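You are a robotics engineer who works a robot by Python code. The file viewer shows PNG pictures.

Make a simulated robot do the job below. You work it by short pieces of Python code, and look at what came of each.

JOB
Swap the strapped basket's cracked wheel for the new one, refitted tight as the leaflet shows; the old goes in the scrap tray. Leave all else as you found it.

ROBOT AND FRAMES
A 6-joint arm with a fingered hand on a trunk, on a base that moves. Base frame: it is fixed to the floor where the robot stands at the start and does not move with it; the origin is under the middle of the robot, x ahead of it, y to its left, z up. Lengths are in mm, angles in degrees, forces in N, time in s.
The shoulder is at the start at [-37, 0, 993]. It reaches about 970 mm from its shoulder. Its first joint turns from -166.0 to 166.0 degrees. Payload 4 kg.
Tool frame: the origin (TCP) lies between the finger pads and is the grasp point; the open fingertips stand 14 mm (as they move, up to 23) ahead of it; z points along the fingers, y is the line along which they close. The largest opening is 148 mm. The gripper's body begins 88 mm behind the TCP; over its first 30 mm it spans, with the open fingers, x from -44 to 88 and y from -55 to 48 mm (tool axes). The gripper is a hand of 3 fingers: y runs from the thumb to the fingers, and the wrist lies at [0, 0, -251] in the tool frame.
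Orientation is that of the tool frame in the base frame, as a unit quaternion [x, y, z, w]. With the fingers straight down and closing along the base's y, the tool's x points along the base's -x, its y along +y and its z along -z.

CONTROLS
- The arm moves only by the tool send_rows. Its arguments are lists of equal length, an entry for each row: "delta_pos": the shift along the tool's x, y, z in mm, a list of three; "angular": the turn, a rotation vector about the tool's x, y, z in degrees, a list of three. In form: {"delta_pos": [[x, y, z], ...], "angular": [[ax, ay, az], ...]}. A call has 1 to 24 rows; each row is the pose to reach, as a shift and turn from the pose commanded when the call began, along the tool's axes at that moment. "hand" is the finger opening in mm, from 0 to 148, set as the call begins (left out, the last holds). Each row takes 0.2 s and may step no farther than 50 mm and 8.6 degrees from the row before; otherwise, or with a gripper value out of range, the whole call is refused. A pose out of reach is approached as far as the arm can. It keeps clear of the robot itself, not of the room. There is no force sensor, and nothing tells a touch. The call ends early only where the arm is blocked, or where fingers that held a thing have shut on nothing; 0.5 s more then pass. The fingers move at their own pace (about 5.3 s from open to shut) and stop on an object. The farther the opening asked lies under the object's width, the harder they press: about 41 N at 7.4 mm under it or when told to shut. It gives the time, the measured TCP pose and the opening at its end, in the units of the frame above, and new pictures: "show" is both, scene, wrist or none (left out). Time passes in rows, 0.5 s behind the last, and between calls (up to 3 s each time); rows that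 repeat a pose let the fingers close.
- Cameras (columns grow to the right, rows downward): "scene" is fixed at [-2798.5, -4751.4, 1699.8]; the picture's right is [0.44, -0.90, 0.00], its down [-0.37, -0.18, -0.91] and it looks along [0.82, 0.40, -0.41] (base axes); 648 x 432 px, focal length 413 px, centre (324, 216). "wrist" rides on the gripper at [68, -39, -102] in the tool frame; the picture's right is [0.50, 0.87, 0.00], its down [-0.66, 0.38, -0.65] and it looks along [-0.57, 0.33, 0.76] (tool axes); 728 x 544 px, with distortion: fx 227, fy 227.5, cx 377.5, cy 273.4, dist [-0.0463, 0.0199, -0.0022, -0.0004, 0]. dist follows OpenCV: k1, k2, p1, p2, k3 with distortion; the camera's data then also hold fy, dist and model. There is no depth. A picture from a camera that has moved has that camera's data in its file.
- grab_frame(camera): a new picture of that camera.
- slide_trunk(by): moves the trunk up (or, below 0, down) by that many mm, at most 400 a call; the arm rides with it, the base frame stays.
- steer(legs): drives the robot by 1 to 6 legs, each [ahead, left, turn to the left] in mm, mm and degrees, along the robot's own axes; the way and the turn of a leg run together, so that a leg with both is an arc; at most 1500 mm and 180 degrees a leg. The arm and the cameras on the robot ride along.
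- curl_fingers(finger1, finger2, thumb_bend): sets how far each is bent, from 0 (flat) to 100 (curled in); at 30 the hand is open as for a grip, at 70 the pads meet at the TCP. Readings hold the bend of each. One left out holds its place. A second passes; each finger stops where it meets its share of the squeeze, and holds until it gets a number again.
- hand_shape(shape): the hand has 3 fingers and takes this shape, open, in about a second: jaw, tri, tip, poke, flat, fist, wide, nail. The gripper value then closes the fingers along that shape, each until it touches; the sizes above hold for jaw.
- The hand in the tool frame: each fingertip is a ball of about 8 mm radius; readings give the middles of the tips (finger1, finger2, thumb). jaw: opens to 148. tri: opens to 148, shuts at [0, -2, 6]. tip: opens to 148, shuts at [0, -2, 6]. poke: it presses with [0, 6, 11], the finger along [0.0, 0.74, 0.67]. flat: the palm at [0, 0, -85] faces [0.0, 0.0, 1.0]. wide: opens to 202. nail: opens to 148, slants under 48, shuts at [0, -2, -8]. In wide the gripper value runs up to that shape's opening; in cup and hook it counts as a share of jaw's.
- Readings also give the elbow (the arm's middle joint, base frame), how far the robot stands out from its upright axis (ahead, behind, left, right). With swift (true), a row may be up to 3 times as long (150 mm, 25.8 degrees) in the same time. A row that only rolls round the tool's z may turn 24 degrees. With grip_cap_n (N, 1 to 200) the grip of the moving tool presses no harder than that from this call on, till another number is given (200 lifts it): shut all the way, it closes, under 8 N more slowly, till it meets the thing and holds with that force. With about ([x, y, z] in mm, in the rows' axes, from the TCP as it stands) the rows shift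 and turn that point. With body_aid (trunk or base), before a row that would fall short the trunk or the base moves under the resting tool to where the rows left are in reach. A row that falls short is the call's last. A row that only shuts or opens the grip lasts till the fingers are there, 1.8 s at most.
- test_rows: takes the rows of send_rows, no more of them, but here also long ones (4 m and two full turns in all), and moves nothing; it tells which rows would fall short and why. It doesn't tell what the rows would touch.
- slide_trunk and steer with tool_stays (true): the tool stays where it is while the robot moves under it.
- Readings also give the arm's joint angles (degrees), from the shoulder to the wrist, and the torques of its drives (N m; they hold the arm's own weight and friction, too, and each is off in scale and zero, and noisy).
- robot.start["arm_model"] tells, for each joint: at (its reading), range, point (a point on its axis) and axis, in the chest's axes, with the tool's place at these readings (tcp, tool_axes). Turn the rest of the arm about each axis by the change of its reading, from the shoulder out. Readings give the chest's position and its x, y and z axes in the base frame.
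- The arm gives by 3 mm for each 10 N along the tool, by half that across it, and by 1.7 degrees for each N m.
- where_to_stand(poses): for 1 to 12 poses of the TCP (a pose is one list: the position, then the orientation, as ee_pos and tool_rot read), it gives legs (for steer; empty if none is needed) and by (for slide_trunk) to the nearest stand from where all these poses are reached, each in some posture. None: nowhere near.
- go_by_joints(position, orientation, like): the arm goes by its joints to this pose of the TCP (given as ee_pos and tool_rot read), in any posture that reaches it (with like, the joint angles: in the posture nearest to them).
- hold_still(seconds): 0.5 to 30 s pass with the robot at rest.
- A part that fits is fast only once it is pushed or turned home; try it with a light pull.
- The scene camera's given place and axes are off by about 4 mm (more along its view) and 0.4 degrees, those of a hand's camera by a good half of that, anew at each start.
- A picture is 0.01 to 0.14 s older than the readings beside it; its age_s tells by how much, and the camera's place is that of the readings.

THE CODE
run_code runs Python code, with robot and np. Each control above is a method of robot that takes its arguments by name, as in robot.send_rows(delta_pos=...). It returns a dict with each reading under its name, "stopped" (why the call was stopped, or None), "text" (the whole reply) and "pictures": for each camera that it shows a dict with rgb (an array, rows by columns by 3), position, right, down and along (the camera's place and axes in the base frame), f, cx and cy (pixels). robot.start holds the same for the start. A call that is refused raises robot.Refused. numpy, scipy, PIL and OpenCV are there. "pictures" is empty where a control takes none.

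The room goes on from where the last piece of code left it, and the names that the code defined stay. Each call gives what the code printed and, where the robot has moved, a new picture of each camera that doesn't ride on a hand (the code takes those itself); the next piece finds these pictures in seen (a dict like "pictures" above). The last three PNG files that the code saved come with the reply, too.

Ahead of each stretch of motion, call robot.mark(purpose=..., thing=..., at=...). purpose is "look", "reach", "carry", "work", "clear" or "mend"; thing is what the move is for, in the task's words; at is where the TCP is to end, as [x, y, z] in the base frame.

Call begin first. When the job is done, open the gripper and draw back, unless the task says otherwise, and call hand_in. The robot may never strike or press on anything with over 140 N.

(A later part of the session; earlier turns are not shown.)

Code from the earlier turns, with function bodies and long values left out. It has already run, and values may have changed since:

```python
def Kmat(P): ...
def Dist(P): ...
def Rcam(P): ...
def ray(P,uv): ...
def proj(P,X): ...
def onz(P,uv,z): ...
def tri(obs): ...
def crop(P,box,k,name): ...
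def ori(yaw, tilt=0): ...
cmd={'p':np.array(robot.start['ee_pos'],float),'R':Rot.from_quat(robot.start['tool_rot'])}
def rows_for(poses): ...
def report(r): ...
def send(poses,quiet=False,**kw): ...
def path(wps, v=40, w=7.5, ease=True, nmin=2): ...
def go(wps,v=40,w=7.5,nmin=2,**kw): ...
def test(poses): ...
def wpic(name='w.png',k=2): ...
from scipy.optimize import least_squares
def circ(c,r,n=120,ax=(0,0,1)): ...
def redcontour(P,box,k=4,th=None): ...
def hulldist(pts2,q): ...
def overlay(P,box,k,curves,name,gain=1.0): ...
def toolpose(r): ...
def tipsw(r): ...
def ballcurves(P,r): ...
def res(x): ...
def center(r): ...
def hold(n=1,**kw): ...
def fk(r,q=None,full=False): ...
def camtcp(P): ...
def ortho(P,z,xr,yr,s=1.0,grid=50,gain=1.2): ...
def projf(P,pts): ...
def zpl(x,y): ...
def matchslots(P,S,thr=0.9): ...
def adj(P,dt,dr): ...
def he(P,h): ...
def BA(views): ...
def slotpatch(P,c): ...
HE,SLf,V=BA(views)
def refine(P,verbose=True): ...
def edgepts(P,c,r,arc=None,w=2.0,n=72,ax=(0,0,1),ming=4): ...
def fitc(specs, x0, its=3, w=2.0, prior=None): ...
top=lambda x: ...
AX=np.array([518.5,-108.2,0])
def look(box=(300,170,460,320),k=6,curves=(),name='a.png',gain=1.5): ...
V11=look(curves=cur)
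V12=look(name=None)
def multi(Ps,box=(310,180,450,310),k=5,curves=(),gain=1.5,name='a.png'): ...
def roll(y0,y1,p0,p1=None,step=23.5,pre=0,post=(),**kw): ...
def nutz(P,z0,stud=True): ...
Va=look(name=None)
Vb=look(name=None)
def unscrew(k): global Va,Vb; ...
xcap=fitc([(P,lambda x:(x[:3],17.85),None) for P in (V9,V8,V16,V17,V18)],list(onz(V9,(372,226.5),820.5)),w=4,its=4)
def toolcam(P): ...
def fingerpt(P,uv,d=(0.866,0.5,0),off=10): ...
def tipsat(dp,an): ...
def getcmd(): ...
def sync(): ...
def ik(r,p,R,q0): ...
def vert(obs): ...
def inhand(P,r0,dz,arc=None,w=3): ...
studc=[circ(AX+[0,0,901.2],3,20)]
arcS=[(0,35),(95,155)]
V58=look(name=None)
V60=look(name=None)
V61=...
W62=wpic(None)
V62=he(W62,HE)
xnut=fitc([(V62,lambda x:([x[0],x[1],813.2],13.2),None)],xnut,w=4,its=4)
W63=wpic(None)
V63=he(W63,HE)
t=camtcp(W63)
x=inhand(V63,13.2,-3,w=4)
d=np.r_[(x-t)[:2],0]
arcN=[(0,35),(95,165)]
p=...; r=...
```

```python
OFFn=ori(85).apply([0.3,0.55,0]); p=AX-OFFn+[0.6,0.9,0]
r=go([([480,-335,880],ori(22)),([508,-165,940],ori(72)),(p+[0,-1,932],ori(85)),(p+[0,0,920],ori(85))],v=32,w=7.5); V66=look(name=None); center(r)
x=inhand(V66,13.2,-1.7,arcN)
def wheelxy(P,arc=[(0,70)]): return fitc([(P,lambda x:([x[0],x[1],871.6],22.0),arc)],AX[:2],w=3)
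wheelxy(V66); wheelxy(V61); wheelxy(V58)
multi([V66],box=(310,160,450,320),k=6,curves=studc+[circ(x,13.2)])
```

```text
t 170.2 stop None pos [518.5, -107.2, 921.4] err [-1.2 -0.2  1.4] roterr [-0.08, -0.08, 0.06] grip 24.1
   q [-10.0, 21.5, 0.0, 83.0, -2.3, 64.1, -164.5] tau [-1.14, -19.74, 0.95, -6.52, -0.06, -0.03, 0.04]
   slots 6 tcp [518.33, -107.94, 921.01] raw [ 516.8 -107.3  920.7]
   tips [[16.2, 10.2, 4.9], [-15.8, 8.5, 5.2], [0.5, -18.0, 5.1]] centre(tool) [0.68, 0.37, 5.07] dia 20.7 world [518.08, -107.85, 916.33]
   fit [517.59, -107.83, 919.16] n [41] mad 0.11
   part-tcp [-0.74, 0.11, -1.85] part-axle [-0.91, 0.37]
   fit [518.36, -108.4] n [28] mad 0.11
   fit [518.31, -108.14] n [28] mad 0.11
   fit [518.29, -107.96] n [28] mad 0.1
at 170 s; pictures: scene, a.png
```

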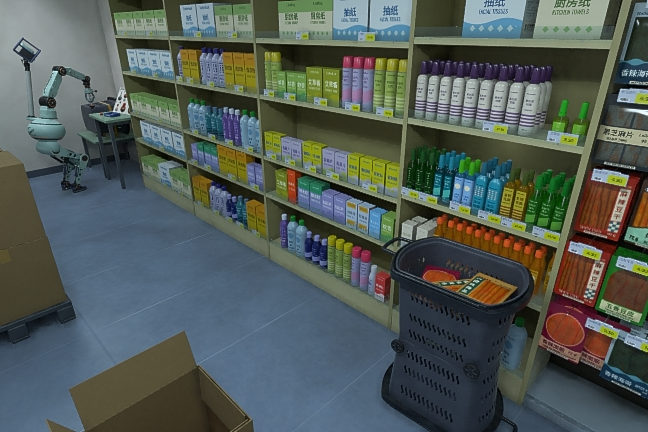

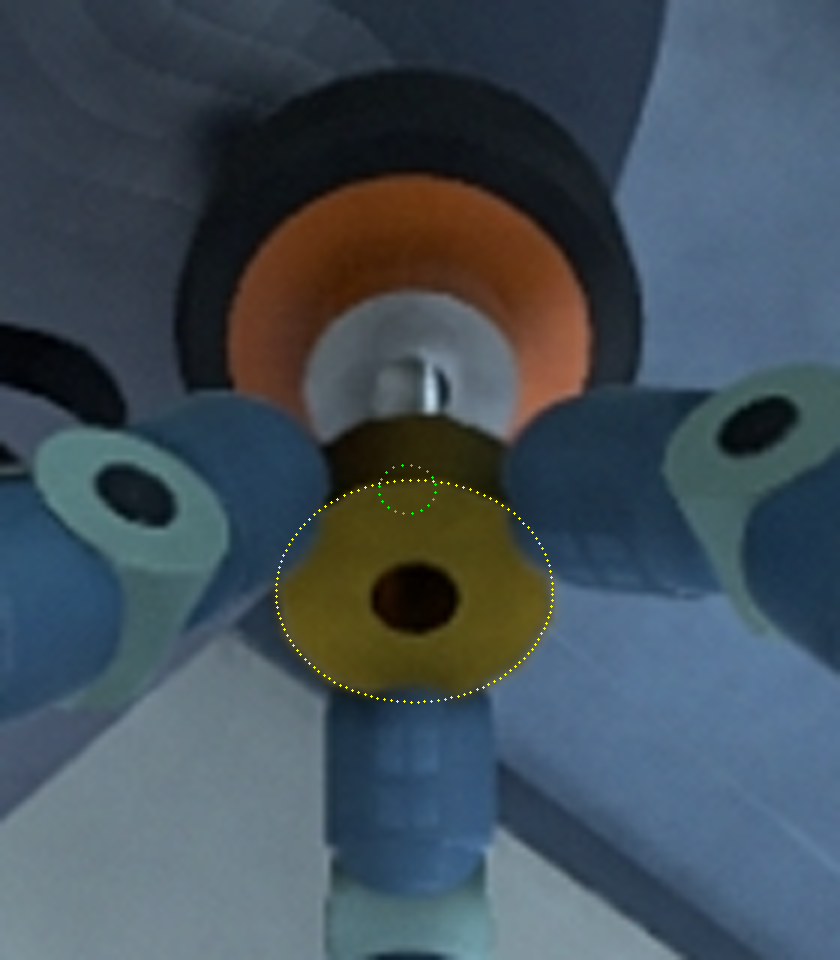

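```python
AXn=np.array([518.5,-108.35])
p=p+[0.85,-0.45,0]
r=send([(p+[0,0,z],cmd['R']) for z in (917.5,915)]); V67=look(name=None); x=inhand(V67,13.2,-1.7,arcN)
e=x[:2]-AXn
if np.linalg.norm(e)<1.3:
    p[:2]-=0.8*e
    r=send([(p+[0,0,z],cmd['R']) for z in (914,912.5,910.5,908.5)]); V68=look(name=None); x=inhand(V68,13.2,-1.7,arcN); center(r)
    multi([V67,V68],box=(310,170,450,320),k=6,curves=studc)
```

```text
t 170.9 stop None pos [520.4, -106.7, 914.6] err [-0.1  0.8 -0.4] roterr [-0.08, -0.08, 0.06] grip 24.1
   q [-9.9, 22.0, 0.0, 83.0, -2.3, 63.6, -164.6] tau [-1.54, -19.62, 1.23, -6.54, -0.21, -0.05, 0.05]
   slots 6 tcp [520.03, -108.18, 915.91] raw [ 520.4 -107.5  916.2]
   fit [519.4, -108.2, 914.3] n [41] mad 0.11
   part-tcp [-0.64, -0.02, -1.6] part-axle [0.9, 0.0]
t 172.0 stop None pos [519.9, -107.7, 909.1] err [ 0.1 -0.1  0.6] roterr [-0.08, -0.08, 0.06] grip 24.2
   q [-9.8, 22.2, 0.0, 83.8, -2.3, 62.6, -164.6] tau [-1.08, -19.33, 0.85, -6.59, -0.13, 0.01, 0.01]
   slots 6 tcp [518.93, -108.34, 908.83] raw [ 519.1 -107.6  908.9]
   fit [518.7, -109.06, 907.73] n [42] mad 0.2
   part-tcp [-0.23, -0.72, -1.11] part-axle [0.2, -0.86]
   tips [[15.9, 9.1, 4.9], [-15.8, 8.5, 5.2], [0.5, -18.0, 5.1]] centre(tool) [0.21, 0.09, 5.07] dia 20.2 world [519.8, -107.91, 904.03]
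at 172 s; pictures: scene, a.png
```

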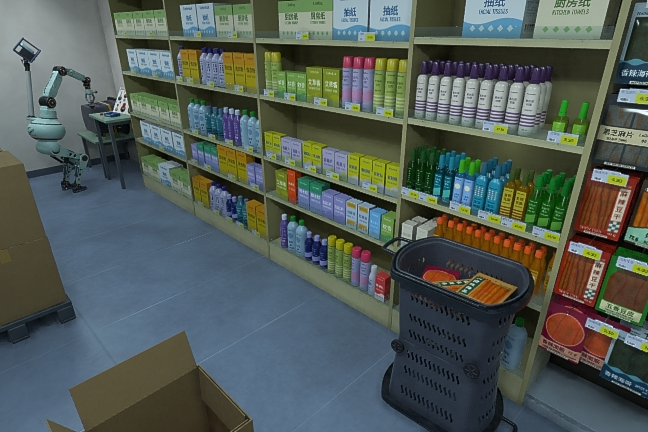

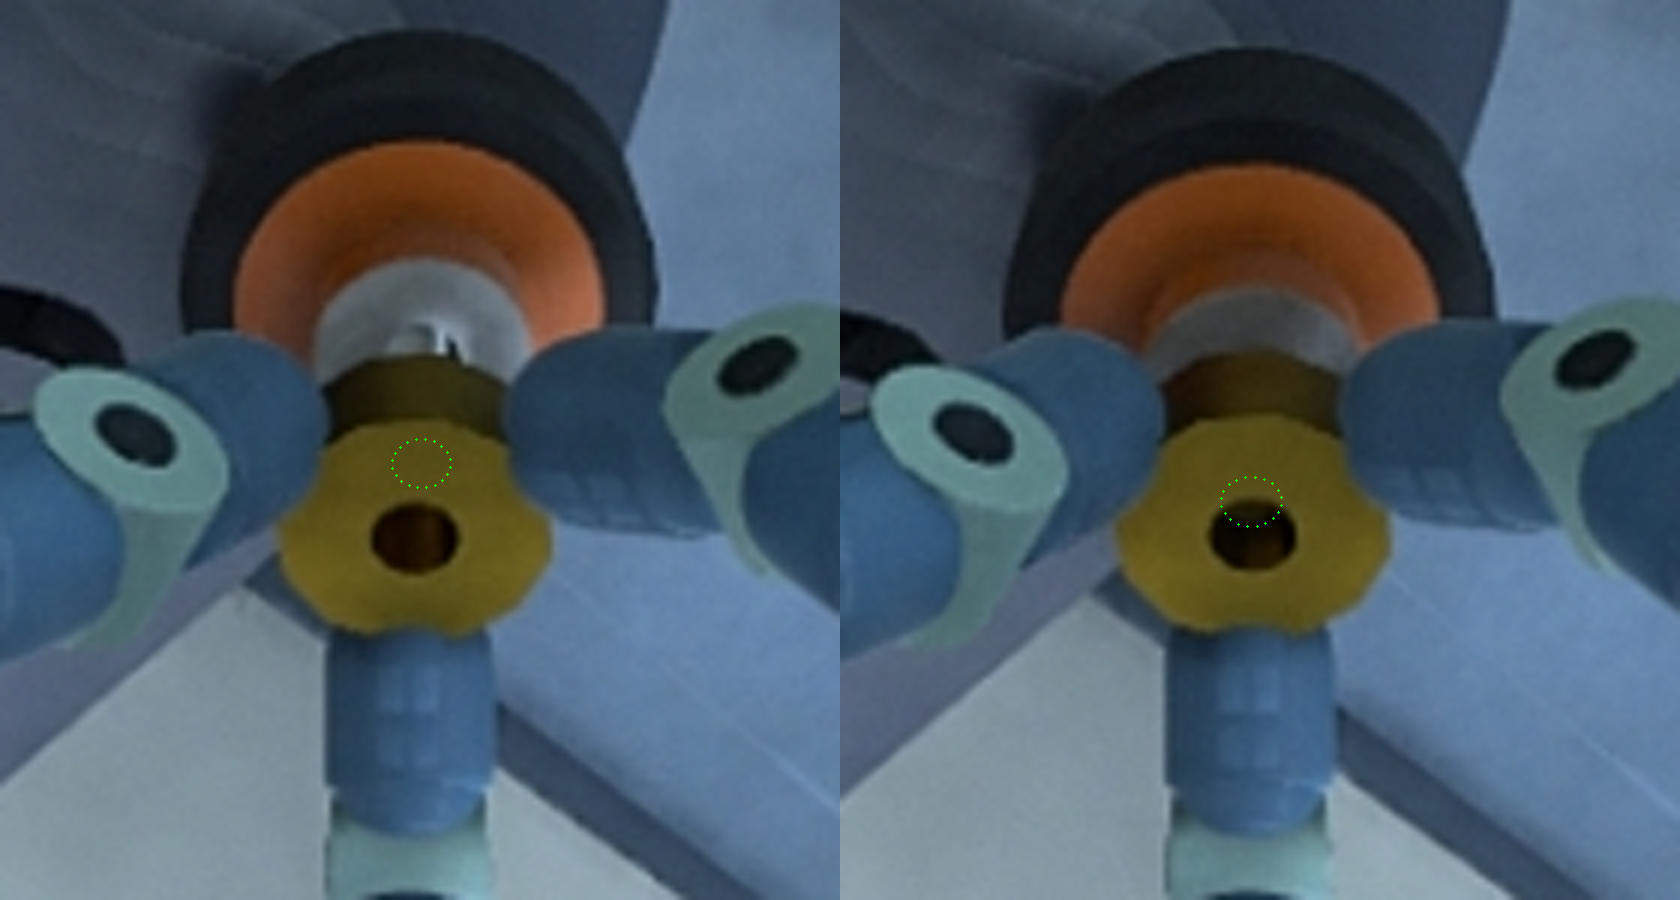

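```python
def nutz2(P,z0):
    x0=wheelxy(P,[(0,45)])
    x=fitc([(P,lambda y:([y[0],y[1],901.2],2.95),[(60,180)]),(P,lambda x:([x[0],x[1],x[2]],13.2),[(0,35),(95,165)])],[*x0,z0],w=2); return x
r=send([(p+[0,0,z],cmd['R']) for z in (905.5,902,899.5,898)]); V69=look(name=None); x=nutz2(V69,898); center(r)
if x[2]<900:
    robot.mark(purpose='work',thing='axle nut',at=(p+[0,0,893]).tolist())
    r=roll(85,-245,cmd['p'],cmd['p']+[-0.4,0.1,-1.3]); V70=look(name=None); x=nutz2(V70,897); center(r)
    multi([V69,V70],box=(310,170,450,320),k=6,curves=studc)
else: multi([V69],box=(310,170,450,320),k=6,curves=studc)
```

```text
t 173.1 stop None pos [520.2, -107.8, 898.7] err [ 0.4 -0.2  0.7] roterr [-0.17, -0.15, 0.06] grip 24.2
   q [-9.8, 22.9, 0.0, 84.4, -2.3, 61.3, -164.6] tau [-0.06, -18.32, 1.13, -6.16, -0.54, -0.29, 0.01]
   slots 6 tcp [519.44, -108.25, 899.67] raw [ 519.2 -108.2  899.4]
   fit [518.34, -108.28] n [18] mad 0.05
   fit [518.8, -108.28, 898.02] n [48, 41] mad 0.1
   tips [[15.9, 9.1, 4.9], [-16.0, 10.3, 5.2], [0.5, -18.0, 5.1]] centre(tool) [-0.4, 0.44, 5.07] dia 20.9 world [519.81, -107.38, 893.63]
t 176.7 stop None pos [519.0, -107.9, 897.4] err [-0.4 -0.4  0.7] roterr [0.07, -0.32, 0.16] grip 24.3
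   q [-9.7, 22.8, 0.0, 84.8, -2.1, 60.8, 165.2] tau [-1.24, -18.23, 0.81, -5.59, -0.2, -0.08, 0.03]
   slots 10 tcp [519.02, -108.33, 898.76] raw [ 518.3 -108.6  898.1]
   fit [518.21, -108.33] n [18] mad 0.02
   fit [518.48, -108.26, 896.85] n [48, 41] mad 0.2
   tips [[15.9, 9.1, 4.9], [-15.5, 8.9, 5.2], [0.5, -18.0, 5.1]] centre(tool) [0.26, 0.06, 5.07] dia 20.1 world [519.08, -108.15, 892.33]
at 177 s; pictures: scene, a.png
```

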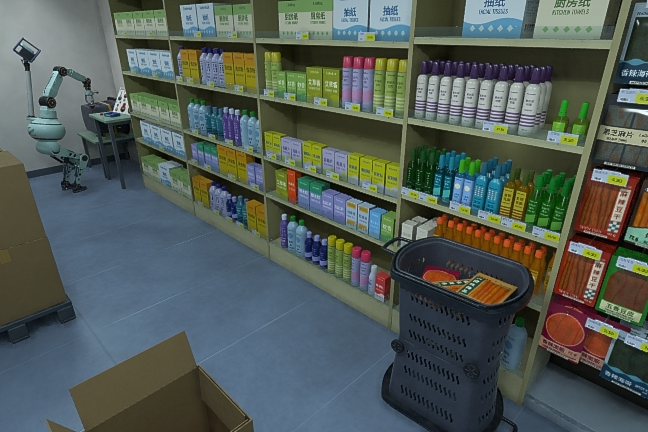

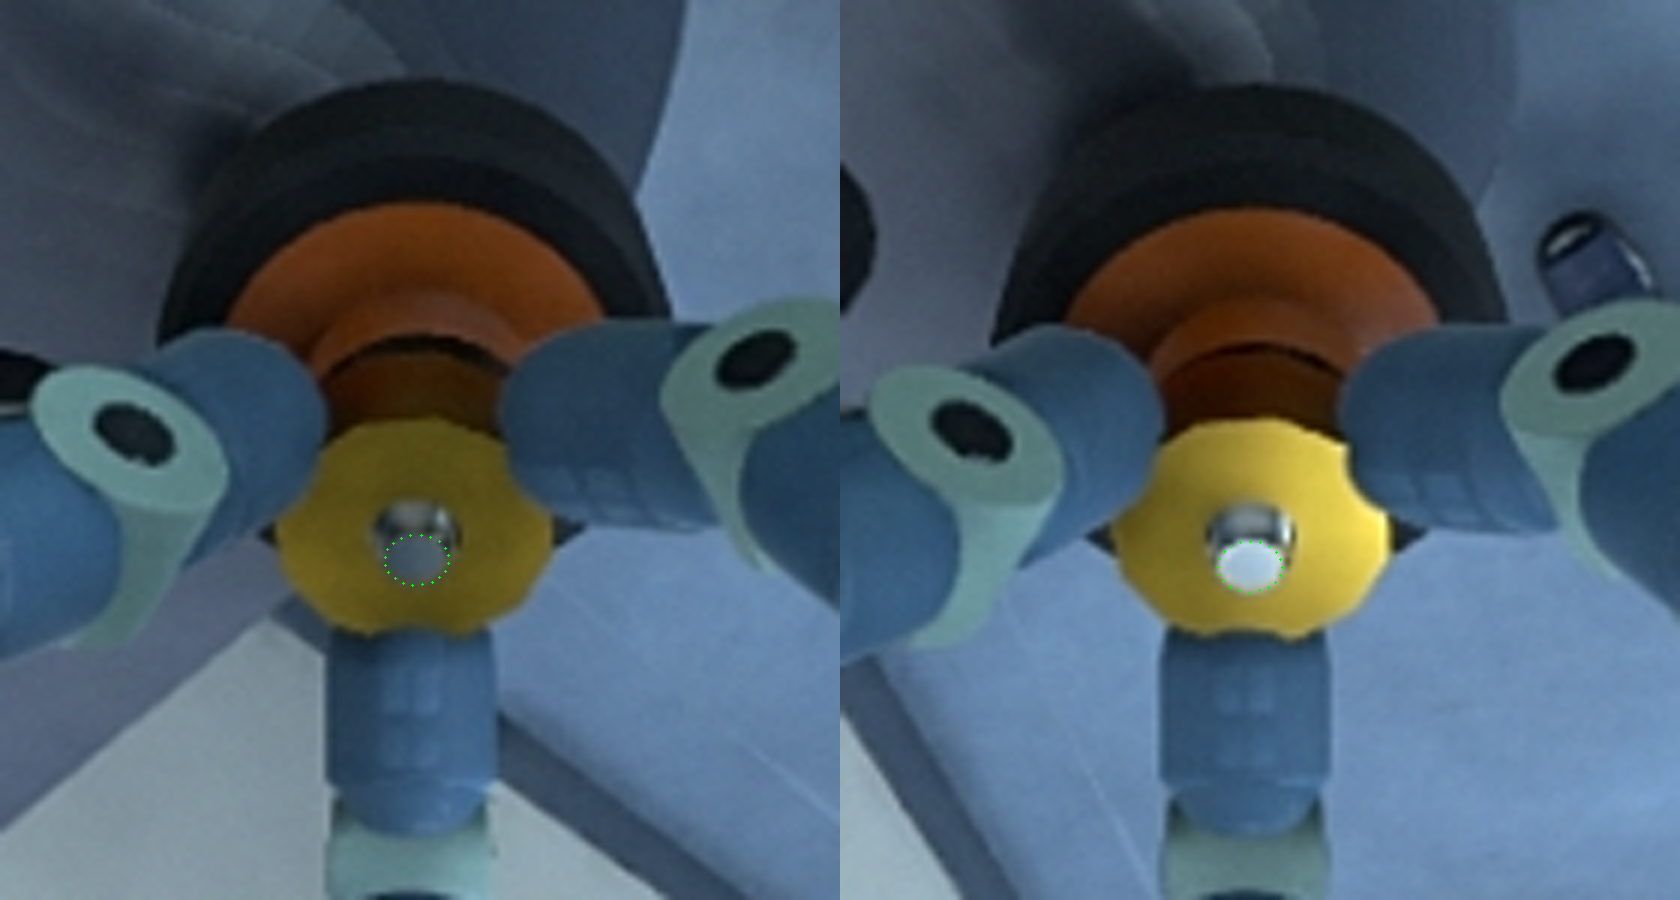

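```python
NP2=np.array([519.1,-107.4,0])
def screw(z,y1=-245):
    global Va,Vb
    r=roll(-245,85,cmd['p'],NP2+[0,0,z-0.6],pre=1,hand=36,grip_cap_n=200); Va=look(name=None); xa=nutz2(Va,z)
    dz=1.25*(85-y1)/360
    r=roll(85,y1,cmd['p'],cmd['p']+[0,0,-dz-0.3],pre=2,hand=0); center(r); Vb=look(name=None); x=nutz2(Vb,z-dz)
    multi([Va,Vb],curves=studc,k=6)
    return x[2]
z=896.85
for i in range(2):
    z2=screw(z); print('nut top',z2,'expected',z-1.146)
    if abs(z2-(z-1.146))>0.5: break
    z-=1.146
```

```text
t 181.3 stop None pos [519.5, -107.4, 895.3] err [ 0.4  0.  -1. ] roterr [0.01, 0.16, -0.03] grip 36.7
   q [-9.8, 23.0, 0.0, 84.7, -2.2, 61.2, -164.5] tau [-1.24, -19.25, 1.05, -6.47, -0.14, 0.06, 0.01]
   slots 6 tcp [517.88, -108.63, 897.52] raw [ 516.7 -109.1  897.9]
   fit [518.18, -108.38] n [18] mad 0.08
   fit [518.47, -108.21, 896.79] n [42, 42] mad 0.19
t 186.2 stop None pos [519.9, -107.5, 895.1] err [ 0.8 -0.1  0.3] roterr [0.16, 0.04, -0.09] grip 24.1
   q [-9.7, 23.1, 0.0, 84.8, -2.1, 60.7, 165.3] tau [-0.34, -20.19, 0.83, -5.72, -0.33, 0.64, 0.09]
   tips [[14.5, 9.6, 3.9], [-15.3, 9.4, 3.3], [-0.2, -16.9, 4.7]] centre(tool) [-0.34, 0.5, 3.97] dia 18.8 world [519.3, -107.39, 891.13]
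   slots 10 tcp [519.05, -108.42, 894.91] raw [ 517.7 -109.8  894. ]
   fit [518.27, -108.29] n [18] mad 0.09
   fit [518.5, -108.36, 895.72] n [48, 41] mad 0.11
nut top 895.718242619806 expected 895.7040000000001
t 190.9 stop None pos [519.6, -109.4, 895.3] err [ 0.5 -2.   0.2] roterr [0.01, 0.16, 0.06] grip 35.1
   q [-9.6, 23.3, 0.0, 84.4, -2.1, 61.4, -164.8] tau [-1.36, -19.53, 1.07, -6.27, -0.12, 0.01, 0.04]
   slots 6 tcp [518.64, -109.46, 896.45] raw [ 519.2 -109.9  896.7]
   fit [518.31, -108.53] n [18] mad 0.1
   fit [518.69, -108.44, 895.67] n [44, 41] mad 0.2
t 195.5 stop None pos [519.6, -107.5, 892.9] err [ 0.5 -0.1 -0.8] roterr [0.12, 0.19, 0.0] grip 21.7
   q [-9.7, 23.3, 0.0, 84.7, -2.2, 60.8, 165.4] tau [-2.11, -20.29, 1.03, -6.19, 0.24, 0.88, 0.0]
   tips [[15.2, 9.0, 4.9], [-14.0, 9.5, 5.8], [-0.1, -16.5, 4.6]] centre(tool) [0.45, 0.51, 5.1] dia 18.0 world [519.31, -108.11, 887.8]
   slots 9 tcp [519.14, -108.33, 893.52] raw [ 518.4 -108.2  893.2]
   fit [518.28, -108.1] n [18] mad 0.09
   fit [518.67, -108.29, 894.65] n [48, 41] mad 0.11
nut top 894.6515209277903 expected 894.5580000000001
at 195 s; pictures: scene, a.png
```

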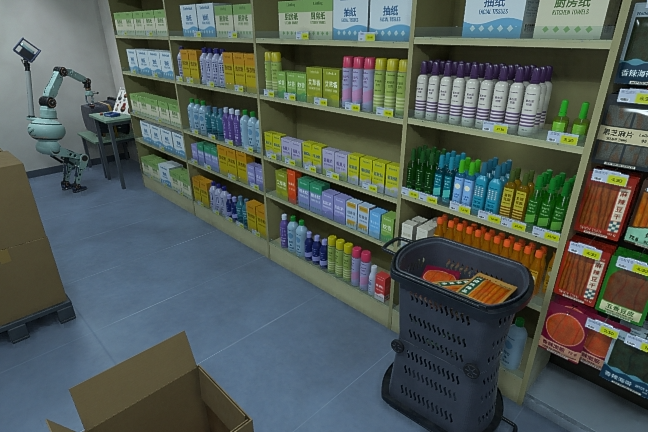

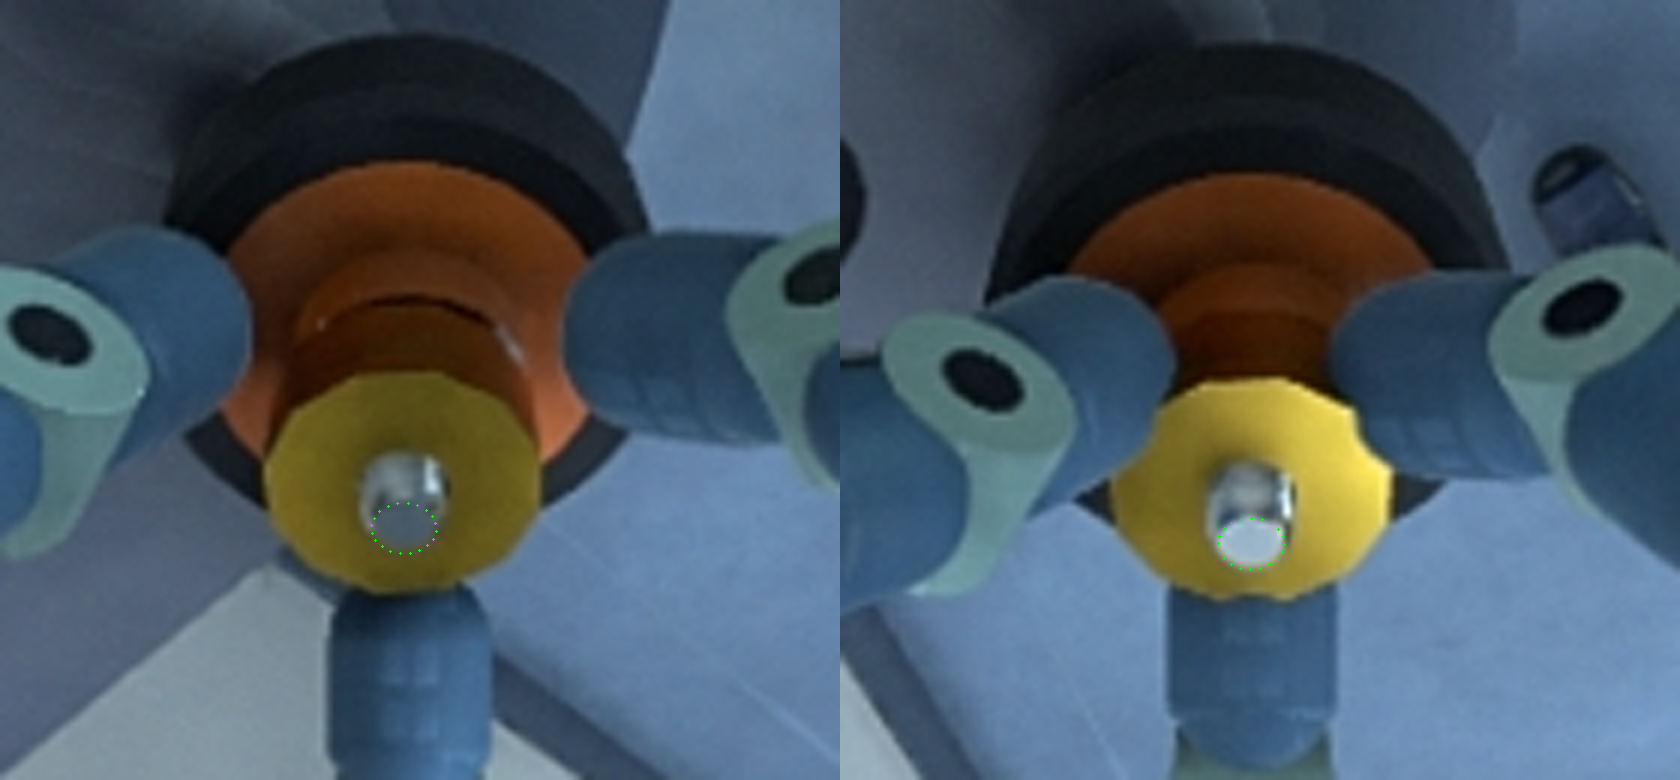

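```python
NP2=np.array([519.1,-107.5,0.5])
z2=screw(894.58); print(z2)
```

```text
t 199.9 stop None pos [518.8, -108.2, 895.3] err [-0.3 -0.7  0.8] roterr [-0.08, 0.08, 0.22] grip 37.4
   q [-9.8, 23.1, 0.0, 84.8, -2.3, 60.8, -164.6] tau [-0.84, -18.98, 0.84, -6.43, -0.2, -0.09, 0.02]
   slots 6 tcp [518.59, -108.07, 895.4] raw [ 518.4 -107.9  895.3]
   fit [518.52, -108.49] n [18] mad 0.08
   fit [519.05, -108.61, 894.57] n [42, 39] mad 0.2
t 204.8 stop None pos [519.0, -107.4, 892.8] err [-0.1  0.1 -0.2] roterr [0.16, 0.04, -0.25] grip 22.6
   q [-9.7, 23.3, 0.0, 84.8, -2.0, 60.6, 165.5] tau [-1.38, -20.25, 0.92, -6.7, -0.22, -0.14, 0.0]
   tips [[14.8, 9.9, 4.9], [-14.7, 8.1, 4.9], [-0.5, -17.7, 5.5]] centre(tool) [0.62, -0.28, 5.1] dia 18.9 world [519.51, -107.83, 887.7]
   slots 9 tcp [518.58, -108.32, 893.59] raw [ 517.7 -109.3  893.4]
   fit [518.18, -108.31] n [18] mad 0.11
   fit [518.39, -108.33, 893.44] n [48, 41] mad 0.2
893.4403198531136
at 205 s; pictures: scene, a.png
```

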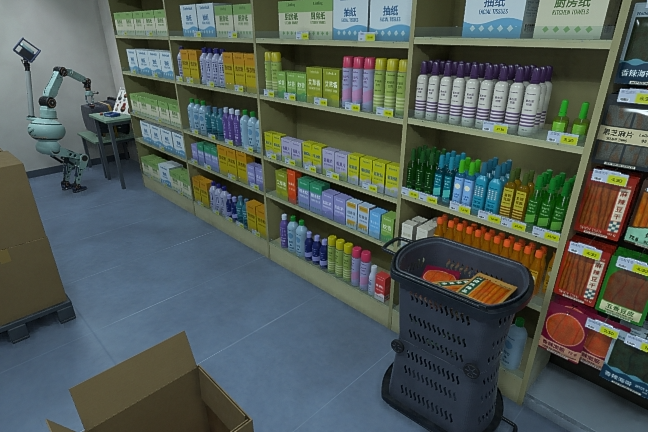

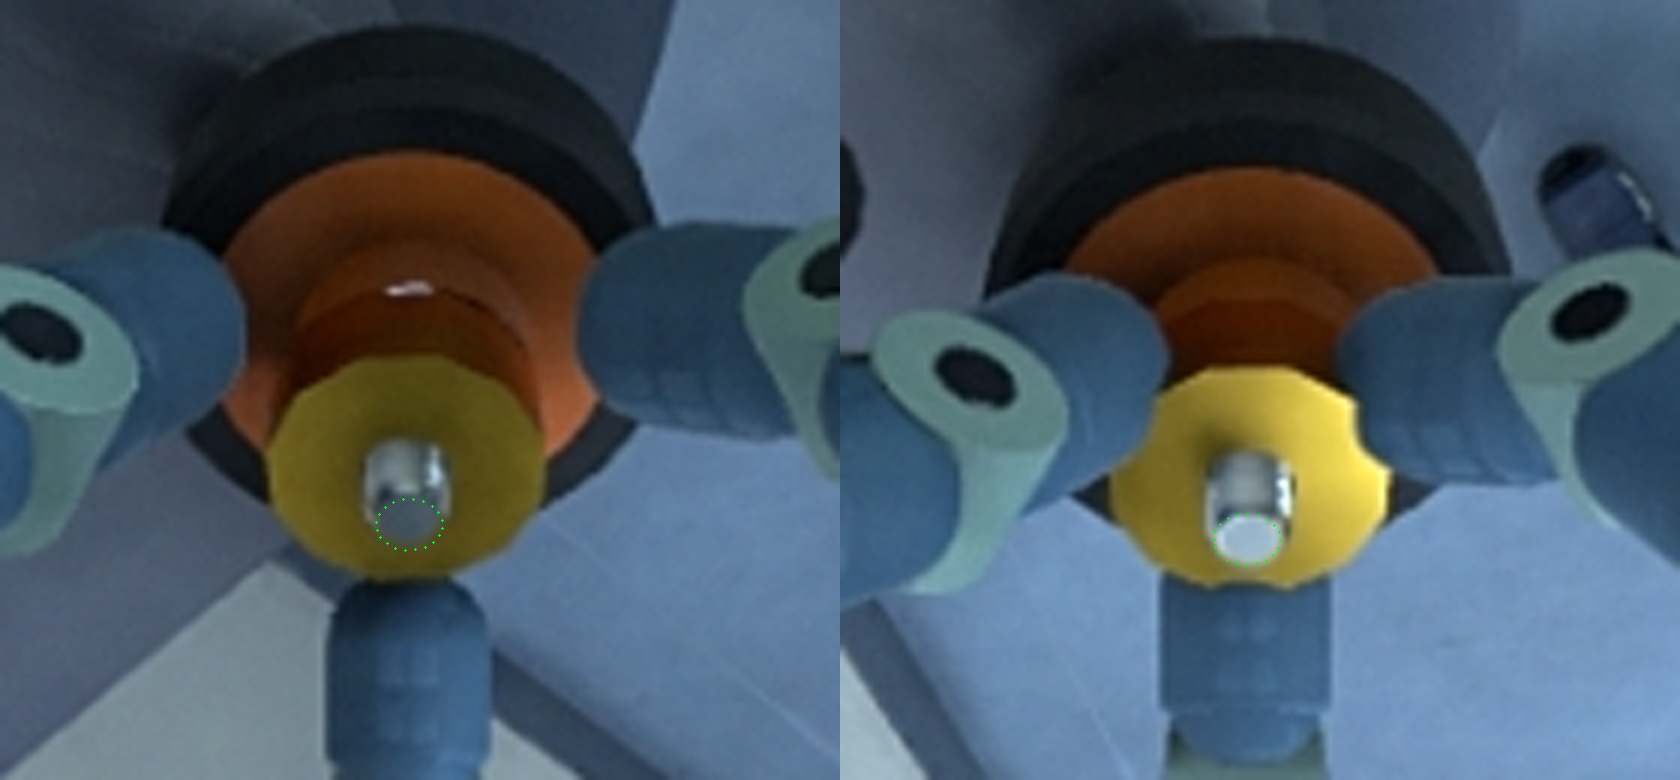

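```python
def nutphase(P,x):
    E=edgepts(P,x,13.2,[(0,38),(92,168)],w=1.5,n=240); X=np.array([onz(P,e,x[2]) for e in E])-x
    a=np.arctan2(X[:,1],X[:,0]); rr=np.hypot(X[:,0],X[:,1])
    A=np.c_[np.ones_like(a),np.cos(a),np.sin(a),np.cos(2*a),np.sin(2*a),np.cos(12*a),np.sin(12*a)]
    c=least_squares(lambda c:A@c-rr,np.r_[13.2,np.zeros(6)],loss='soft_l1',f_scale=.08).x
    return round(np.degrees(np.arctan2(c[6],c[5]))/12%30,1),round(np.hypot(c[5],c[6]),2)
print('original',nutphase(V11,nutz(V11,893)),nutphase(V12,nutz(V12,893)))
r=roll(-245,-5,cmd['p'],NP2+[0,0,892.5],pre=1,hand=36); Va=look(name=None); xa=nutz2(Va,893.4); print('phase',nutphase(Va,xa))
r=roll(-5,-105,cmd['p'],cmd['p']+[0,0,-0.6],pre=2,step=18,hand=0); center(r); Vb=look(name=None); x=nutz2(Vb,893.1); print('phase',nutphase(Vb,x))
y=-105
while y>-150 and abs(r['joint torques'][6])<0.2:
    r=roll(y,y-20,cmd['p'],step=10); y-=20; center(r); Vb=look(name=None); x=nutz2(Vb,893.0); print('yaw',y,'phase',nutphase(Vb,x))
multi([Va,Vb],curves=studc,k=6)
```

```text
fit [518.5, -108.68, 893.23] n [18, 47] mad 0.2
   fit [518.32, -108.48, 892.88] n [43, 47] mad 0.19
   fit [518.74, -108.47, 893.01] n [17, 48] mad 0.2
   fit [518.73, -108.49, 893.03] n [45, 48] mad 0.2
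original (np.float64(10.4), np.float64(0.16)) (np.float64(10.3), np.float64(0.19))
t 208.4 stop None pos [518.8, -107.8, 892.5] err [-0.3 -0.3 -0.5] roterr [0.0, 0.0, 0.07] grip 38.5
   q [-9.6, 23.2, 0.0, 85.0, -2.1, 60.6, -74.8] tau [-1.16, -19.3, 0.88, -6.43, -0.18, 0.1, 0.01]
   slots 6 tcp [518.17, -108.65, 892.84] raw [ 517.6 -109.6  892.7]
   fit [518.03, -107.79] n [18] mad 0.14
   fit [518.16, -107.96, 893.7] n [47, 42] mad 0.2
phase (np.float64(9.7), np.float64(0.15))
t 211.5 stop None pos [518.5, -107.6, 892.0] err [-0.6 -0.1 -0.4] roterr [0.0, 0.0, -0.27] grip 24.2
   q [-9.7, 23.3, 0.0, 85.0, -2.2, 60.4, 25.8] tau [-0.65, -21.22, 0.98, -8.82, -0.28, -0.8, 0.0]
   tips [[16.4, 7.9, 4.4], [-14.6, 9.5, 5.3], [0.0, -17.3, 3.4]] centre(tool) [0.47, 0.33, 4.37] dia 19.3 world [518.94, -107.24, 887.63]
   slots 5 tcp [517.13, -107.71, 892.08] raw [ 517.8 -107.8  891.4]
   fit [517.53, -107.71] n [18] mad 0.05
   fit [518.02, -107.85, 893.19] n [44, 41] mad 0.2
phase (np.float64(5.5), np.float64(0.1))
t 212.6 stop None pos [518.3, -107.5, 891.0] err [-0.8  0.  -1.4] roterr [-0.05, 0.1, 0.03] grip 24.2
   q [-9.8, 23.3, 0.0, 85.1, -2.3, 60.4, 45.7] tau [-0.78, -21.59, 0.78, -7.52, -0.44, -0.17, 0.03]
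   tips [[15.4, 9.2, 3.7], [-15.0, 8.8, 4.4], [-0.5, -16.2, 4.7]] centre(tool) [0.31, 0.97, 4.27] dia 18.4 world [519.26, -107.81, 886.73]
   slots 3 tcp [517.22, -107.59, 893.13] raw [ 517.9 -108.6  892.1]
   fit [517.43, -108.67] n [18] mad 0.07
   fit [518.0, -109.06, 893.19] n [46, 41] mad 0.22
yaw -125 phase (np.float64(12.6), np.float64(0.18))
t 213.7 stop None pos [518.6, -107.6, 891.0] err [-0.5 -0.1 -1.4] roterr [-0.25, 0.04, 0.28] grip 24.3
   q [-9.9, 23.5, 0.0, 84.7, -2.5, 60.8, 65.5] tau [0.07, -21.28, 0.86, -8.22, -0.48, -0.56, 0.11]
   tips [[15.2, 8.3, 4.0], [-15.2, 9.8, 4.9], [0.3, -16.9, 4.6]] centre(tool) [-0.42, 0.53, 4.5] dia 18.9 world [518.56, -108.3, 886.5]
   slots 1 tcp [518.76, -107.88, 891.84] raw [ 518.4 -108.5  891.9]
   fit [518.76, -108.33] n [18] mad 0.1
   fit [519.39, -108.37, 893.11] n [46, 41] mad 0.19
yaw -145 phase (np.float64(26.6), np.float64(0.13))
t 214.8 stop None pos [518.6, -107.5, 890.9] err [-0.5  0.  -1.5] roterr [-0.27, 0.31, 0.17] grip 24.2
   q [-9.9, 23.6, 0.0, 84.6, -2.5, 60.9, 85.5] tau [0.14, -21.76, 1.16, -8.91, -0.55, -1.13, 0.18]
   tips [[16.1, 7.7, 4.1], [-13.6, 10.8, 4.4], [0.3, -16.9, 4.6]] centre(tool) [0.33, 0.45, 4.37] dia 18.7 world [519.02, -107.87, 886.53]
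   no slots; tcp [ 518.3 -106.3  892. ]
   fit [518.26, -106.95] n [18] mad 0.11
   fit [518.83, -107.1, 893.17] n [43, 42] mad 0.11
yaw -165 phase (np.float64(7.9), np.float64(0.14))
at 215 s; pictures: scene, a.png
```

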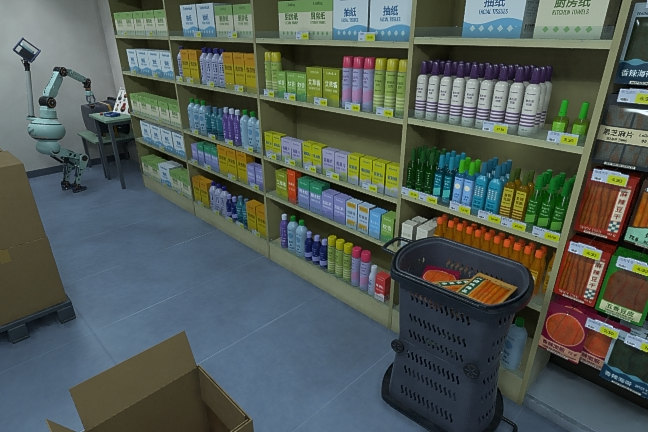

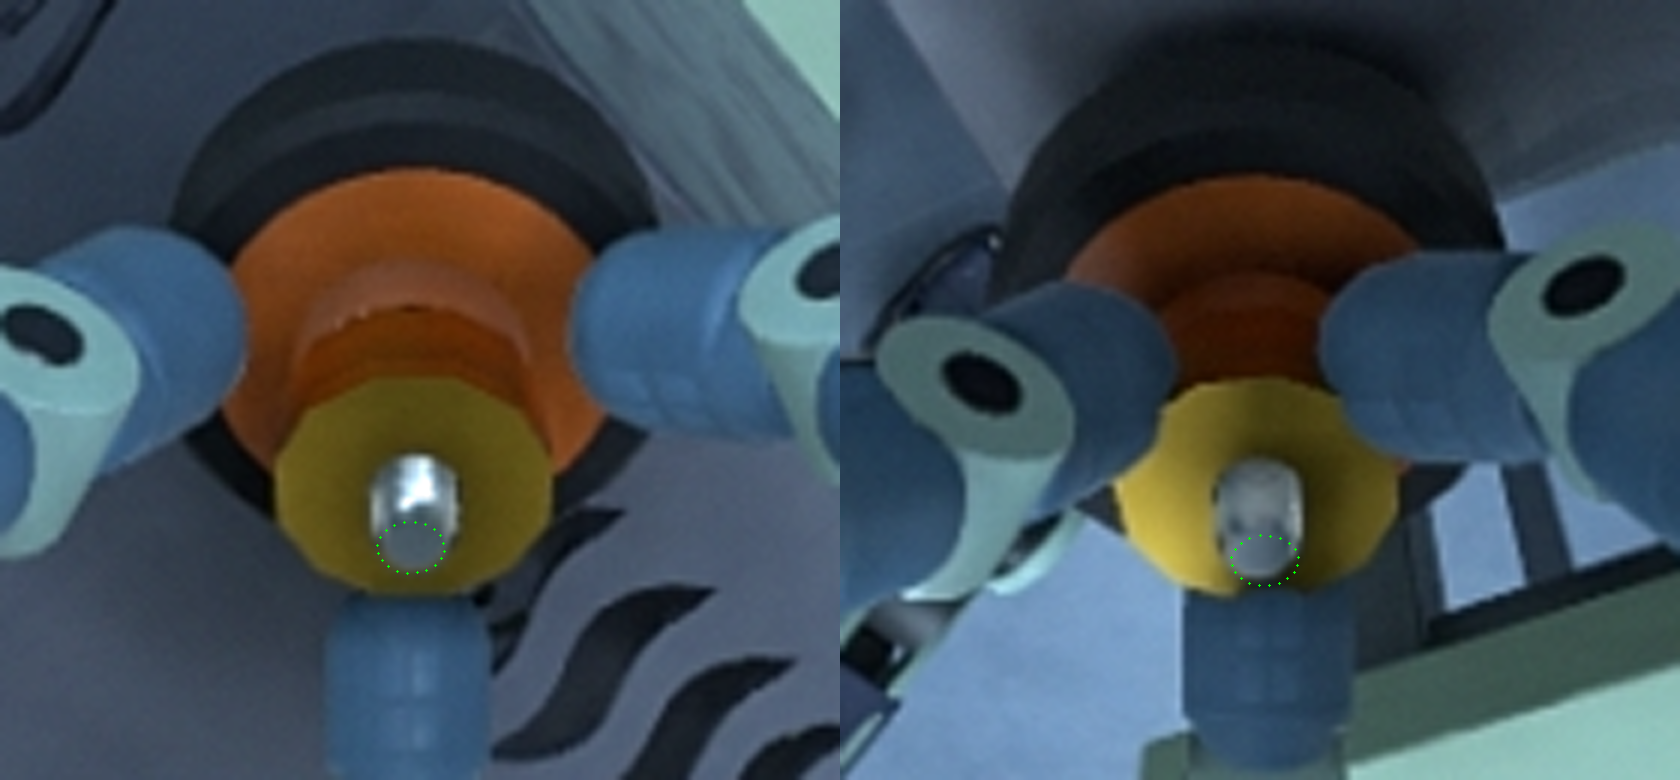

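```python
Vs=[Vb]
for i in range(2):
    r=roll(y,y-15,cmd['p'],step=8); y-=15; center(r); Vb=look(name=None); x=nutz2(Vb,893.0); print('yaw',y,'phase',nutphase(Vb,x)); Vs.append(Vb)
    if abs(r['joint torques'][6])>0.7 or r['stopped']: break
multi(Vs,box=(320,200,440,300),k=5)
```

```text
t 215.8 stop None pos [518.1, -107.4, 890.8] err [-1.   0.1 -1.6] roterr [0.0, 0.0, 0.57] grip 24.4
   q [-9.8, 23.3, 0.0, 85.1, -2.2, 60.3, 100.0] tau [1.95, -21.7, 1.22, -9.02, -0.91, -1.24, 0.36]
   tips [[17.3, 6.2, 4.1], [-13.2, 11.8, 5.4], [0.3, -16.9, 4.6]] centre(tool) [0.53, 0.73, 4.7] dia 19.3 world [518.64, -108.13, 886.1]
   no slots; tcp [ 517.9 -107.8  890.9]
   fit [518.88, -108.36] n [18] mad 0.09
   fit [519.75, -108.21, 893.27] n [48, 34] mad 0.19
yaw -180 phase (np.float64(29.6), np.float64(0.17))
t 216.9 stop None pos [521.1, -107.0, 890.8] err [ 2.   0.5 -1.6] roterr [-0.08, 0.24, 0.52] grip 23.7
   q [-9.7, 23.6, 0.0, 84.4, -2.2, 60.8, 114.8] tau [-0.48, -20.93, 1.04, -6.71, -0.25, 0.62, 0.3]
   tips [[15.6, 3.1, 3.5], [-12.0, 13.7, 5.1], [-0.2, -16.0, 3.8]] centre(tool) [-1.11, 0.83, 4.13] dia 17.7 world [519.8, -107.54, 886.67]
   no slots; tcp [ 520.  -107.7  891.7]
   fit [518.19, -108.13] n [17] mad 0.1
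   fit [518.72, -108.27, 893.05] n [48, 36] mad 0.1
yaw -195 phase (np.float64(29.2), np.float64(0.16))
at 217 s; pictures: scene, a.png
```

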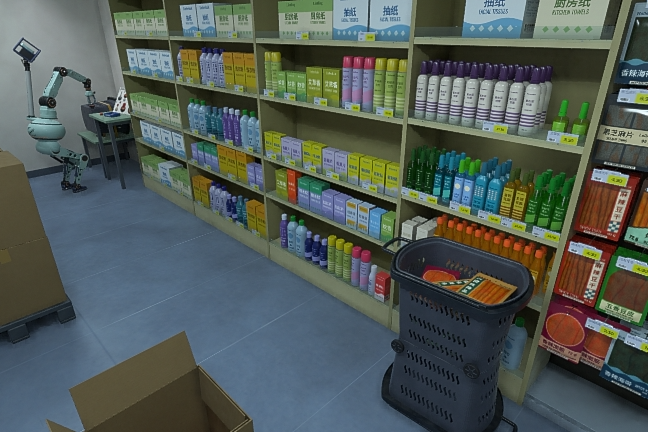

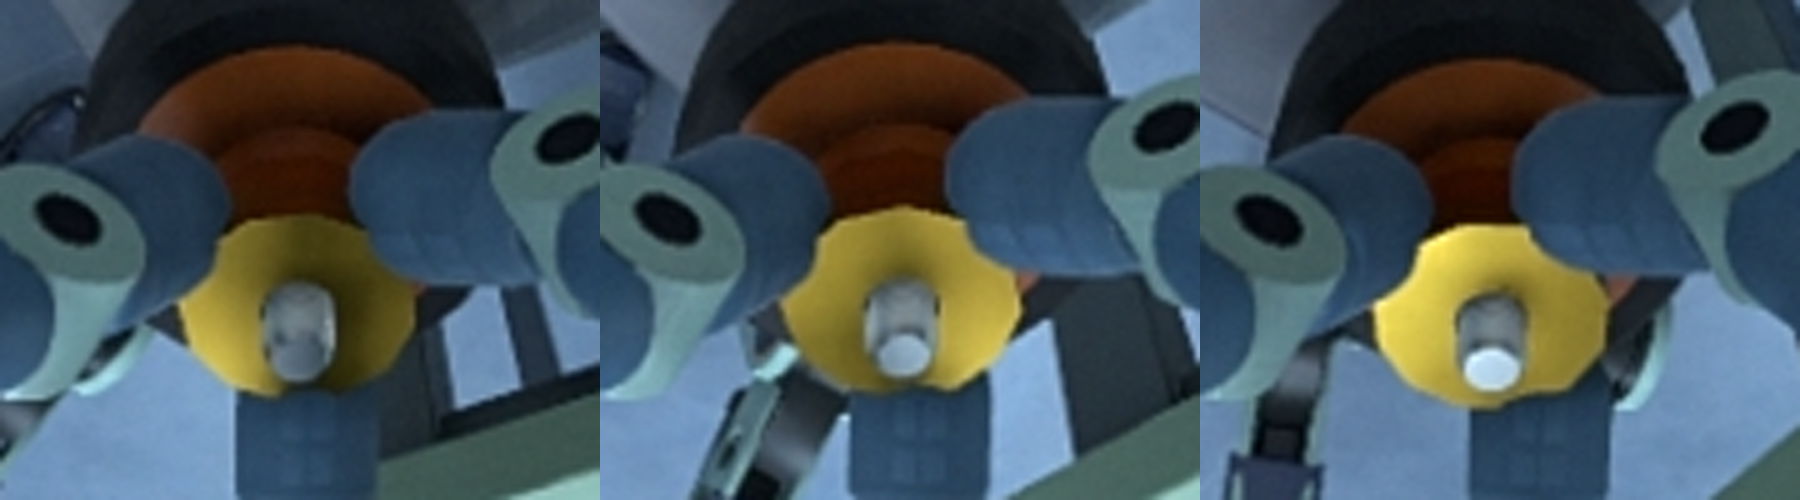

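```python
p=cmd['p'].copy()
robot.mark(purpose='clear',thing='axle nut',at=(p+[0,0,36]).tolist())
r=send([(p+[0,0,d],cmd['R']) for d in (0,3,12,24,36)],hand=52); V71=look(name=None); x=nutz2(V71,893.0); print(nutphase(V71,x)); center(r)
robot.mark(purpose='reach',thing='red cap',at=[397.5,-406.2,816])
r=go([([500,-150,938],ori(-183)),([408,-385,885],ori(-125)),([398.2,-405.3,848],ori(-118))],v=34); W72=wpic(None); V72=he(W72,HE); t=camtcp(W72); print(t)
x=fitc([(V72,lambda x:([x[0],x[1],822],17.85),None)],xcap[:2],w=4,its=4)
multi([V71,V72],box=(310,160,450,320),k=6,curves=studc+[circ([*x,822],17.85)])
```

```text
t 219.2 stop None pos [517.5, -109.4, 927.7] err [-1.6 -1.9 -0.7] roterr [-0.1, 0.13, 0.3] grip 52.1
   q [-9.8, 21.2, 0.0, 82.2, -2.2, 65.4, 115.1] tau [-1.37, -18.52, 0.75, -6.96, -0.09, 0.12, 0.03]
   slots 1 tcp [517.9, -108.62, 927.89] raw [ 517.4 -109.2  927.9]
   fit [518.44, -107.74] n [18] mad 0.08
   fit [519.14, -107.85, 893.39] n [48, 42] mad 0.1
(np.float64(29.9), np.float64(0.18))
   tips [[29.3, 16.4, 6.3], [-28.9, 17.1, 5.7], [-0.8, -34.4, 5.9]] centre(tool) [-0.01, -0.55, 5.97] dia 51.7 world [517.62, -108.87, 921.73]
t 222.4 stop None pos [397.7, -405.3, 848.3] err [-0.5  0.   0.3] roterr [-0.16, 0.04, 0.01] grip 52.1
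   q [27.3, 16.9, 0.0, 106.2, 7.1, 46.8, -4.0] tau [0.3, -16.92, 0.85, -5.14, -0.21, -0.02, 0.02]
[ 397.  -405.2  850.1]
   fit [398.56, -405.9] n [71] mad 0.2
at 222 s; pictures: scene, a.png
```

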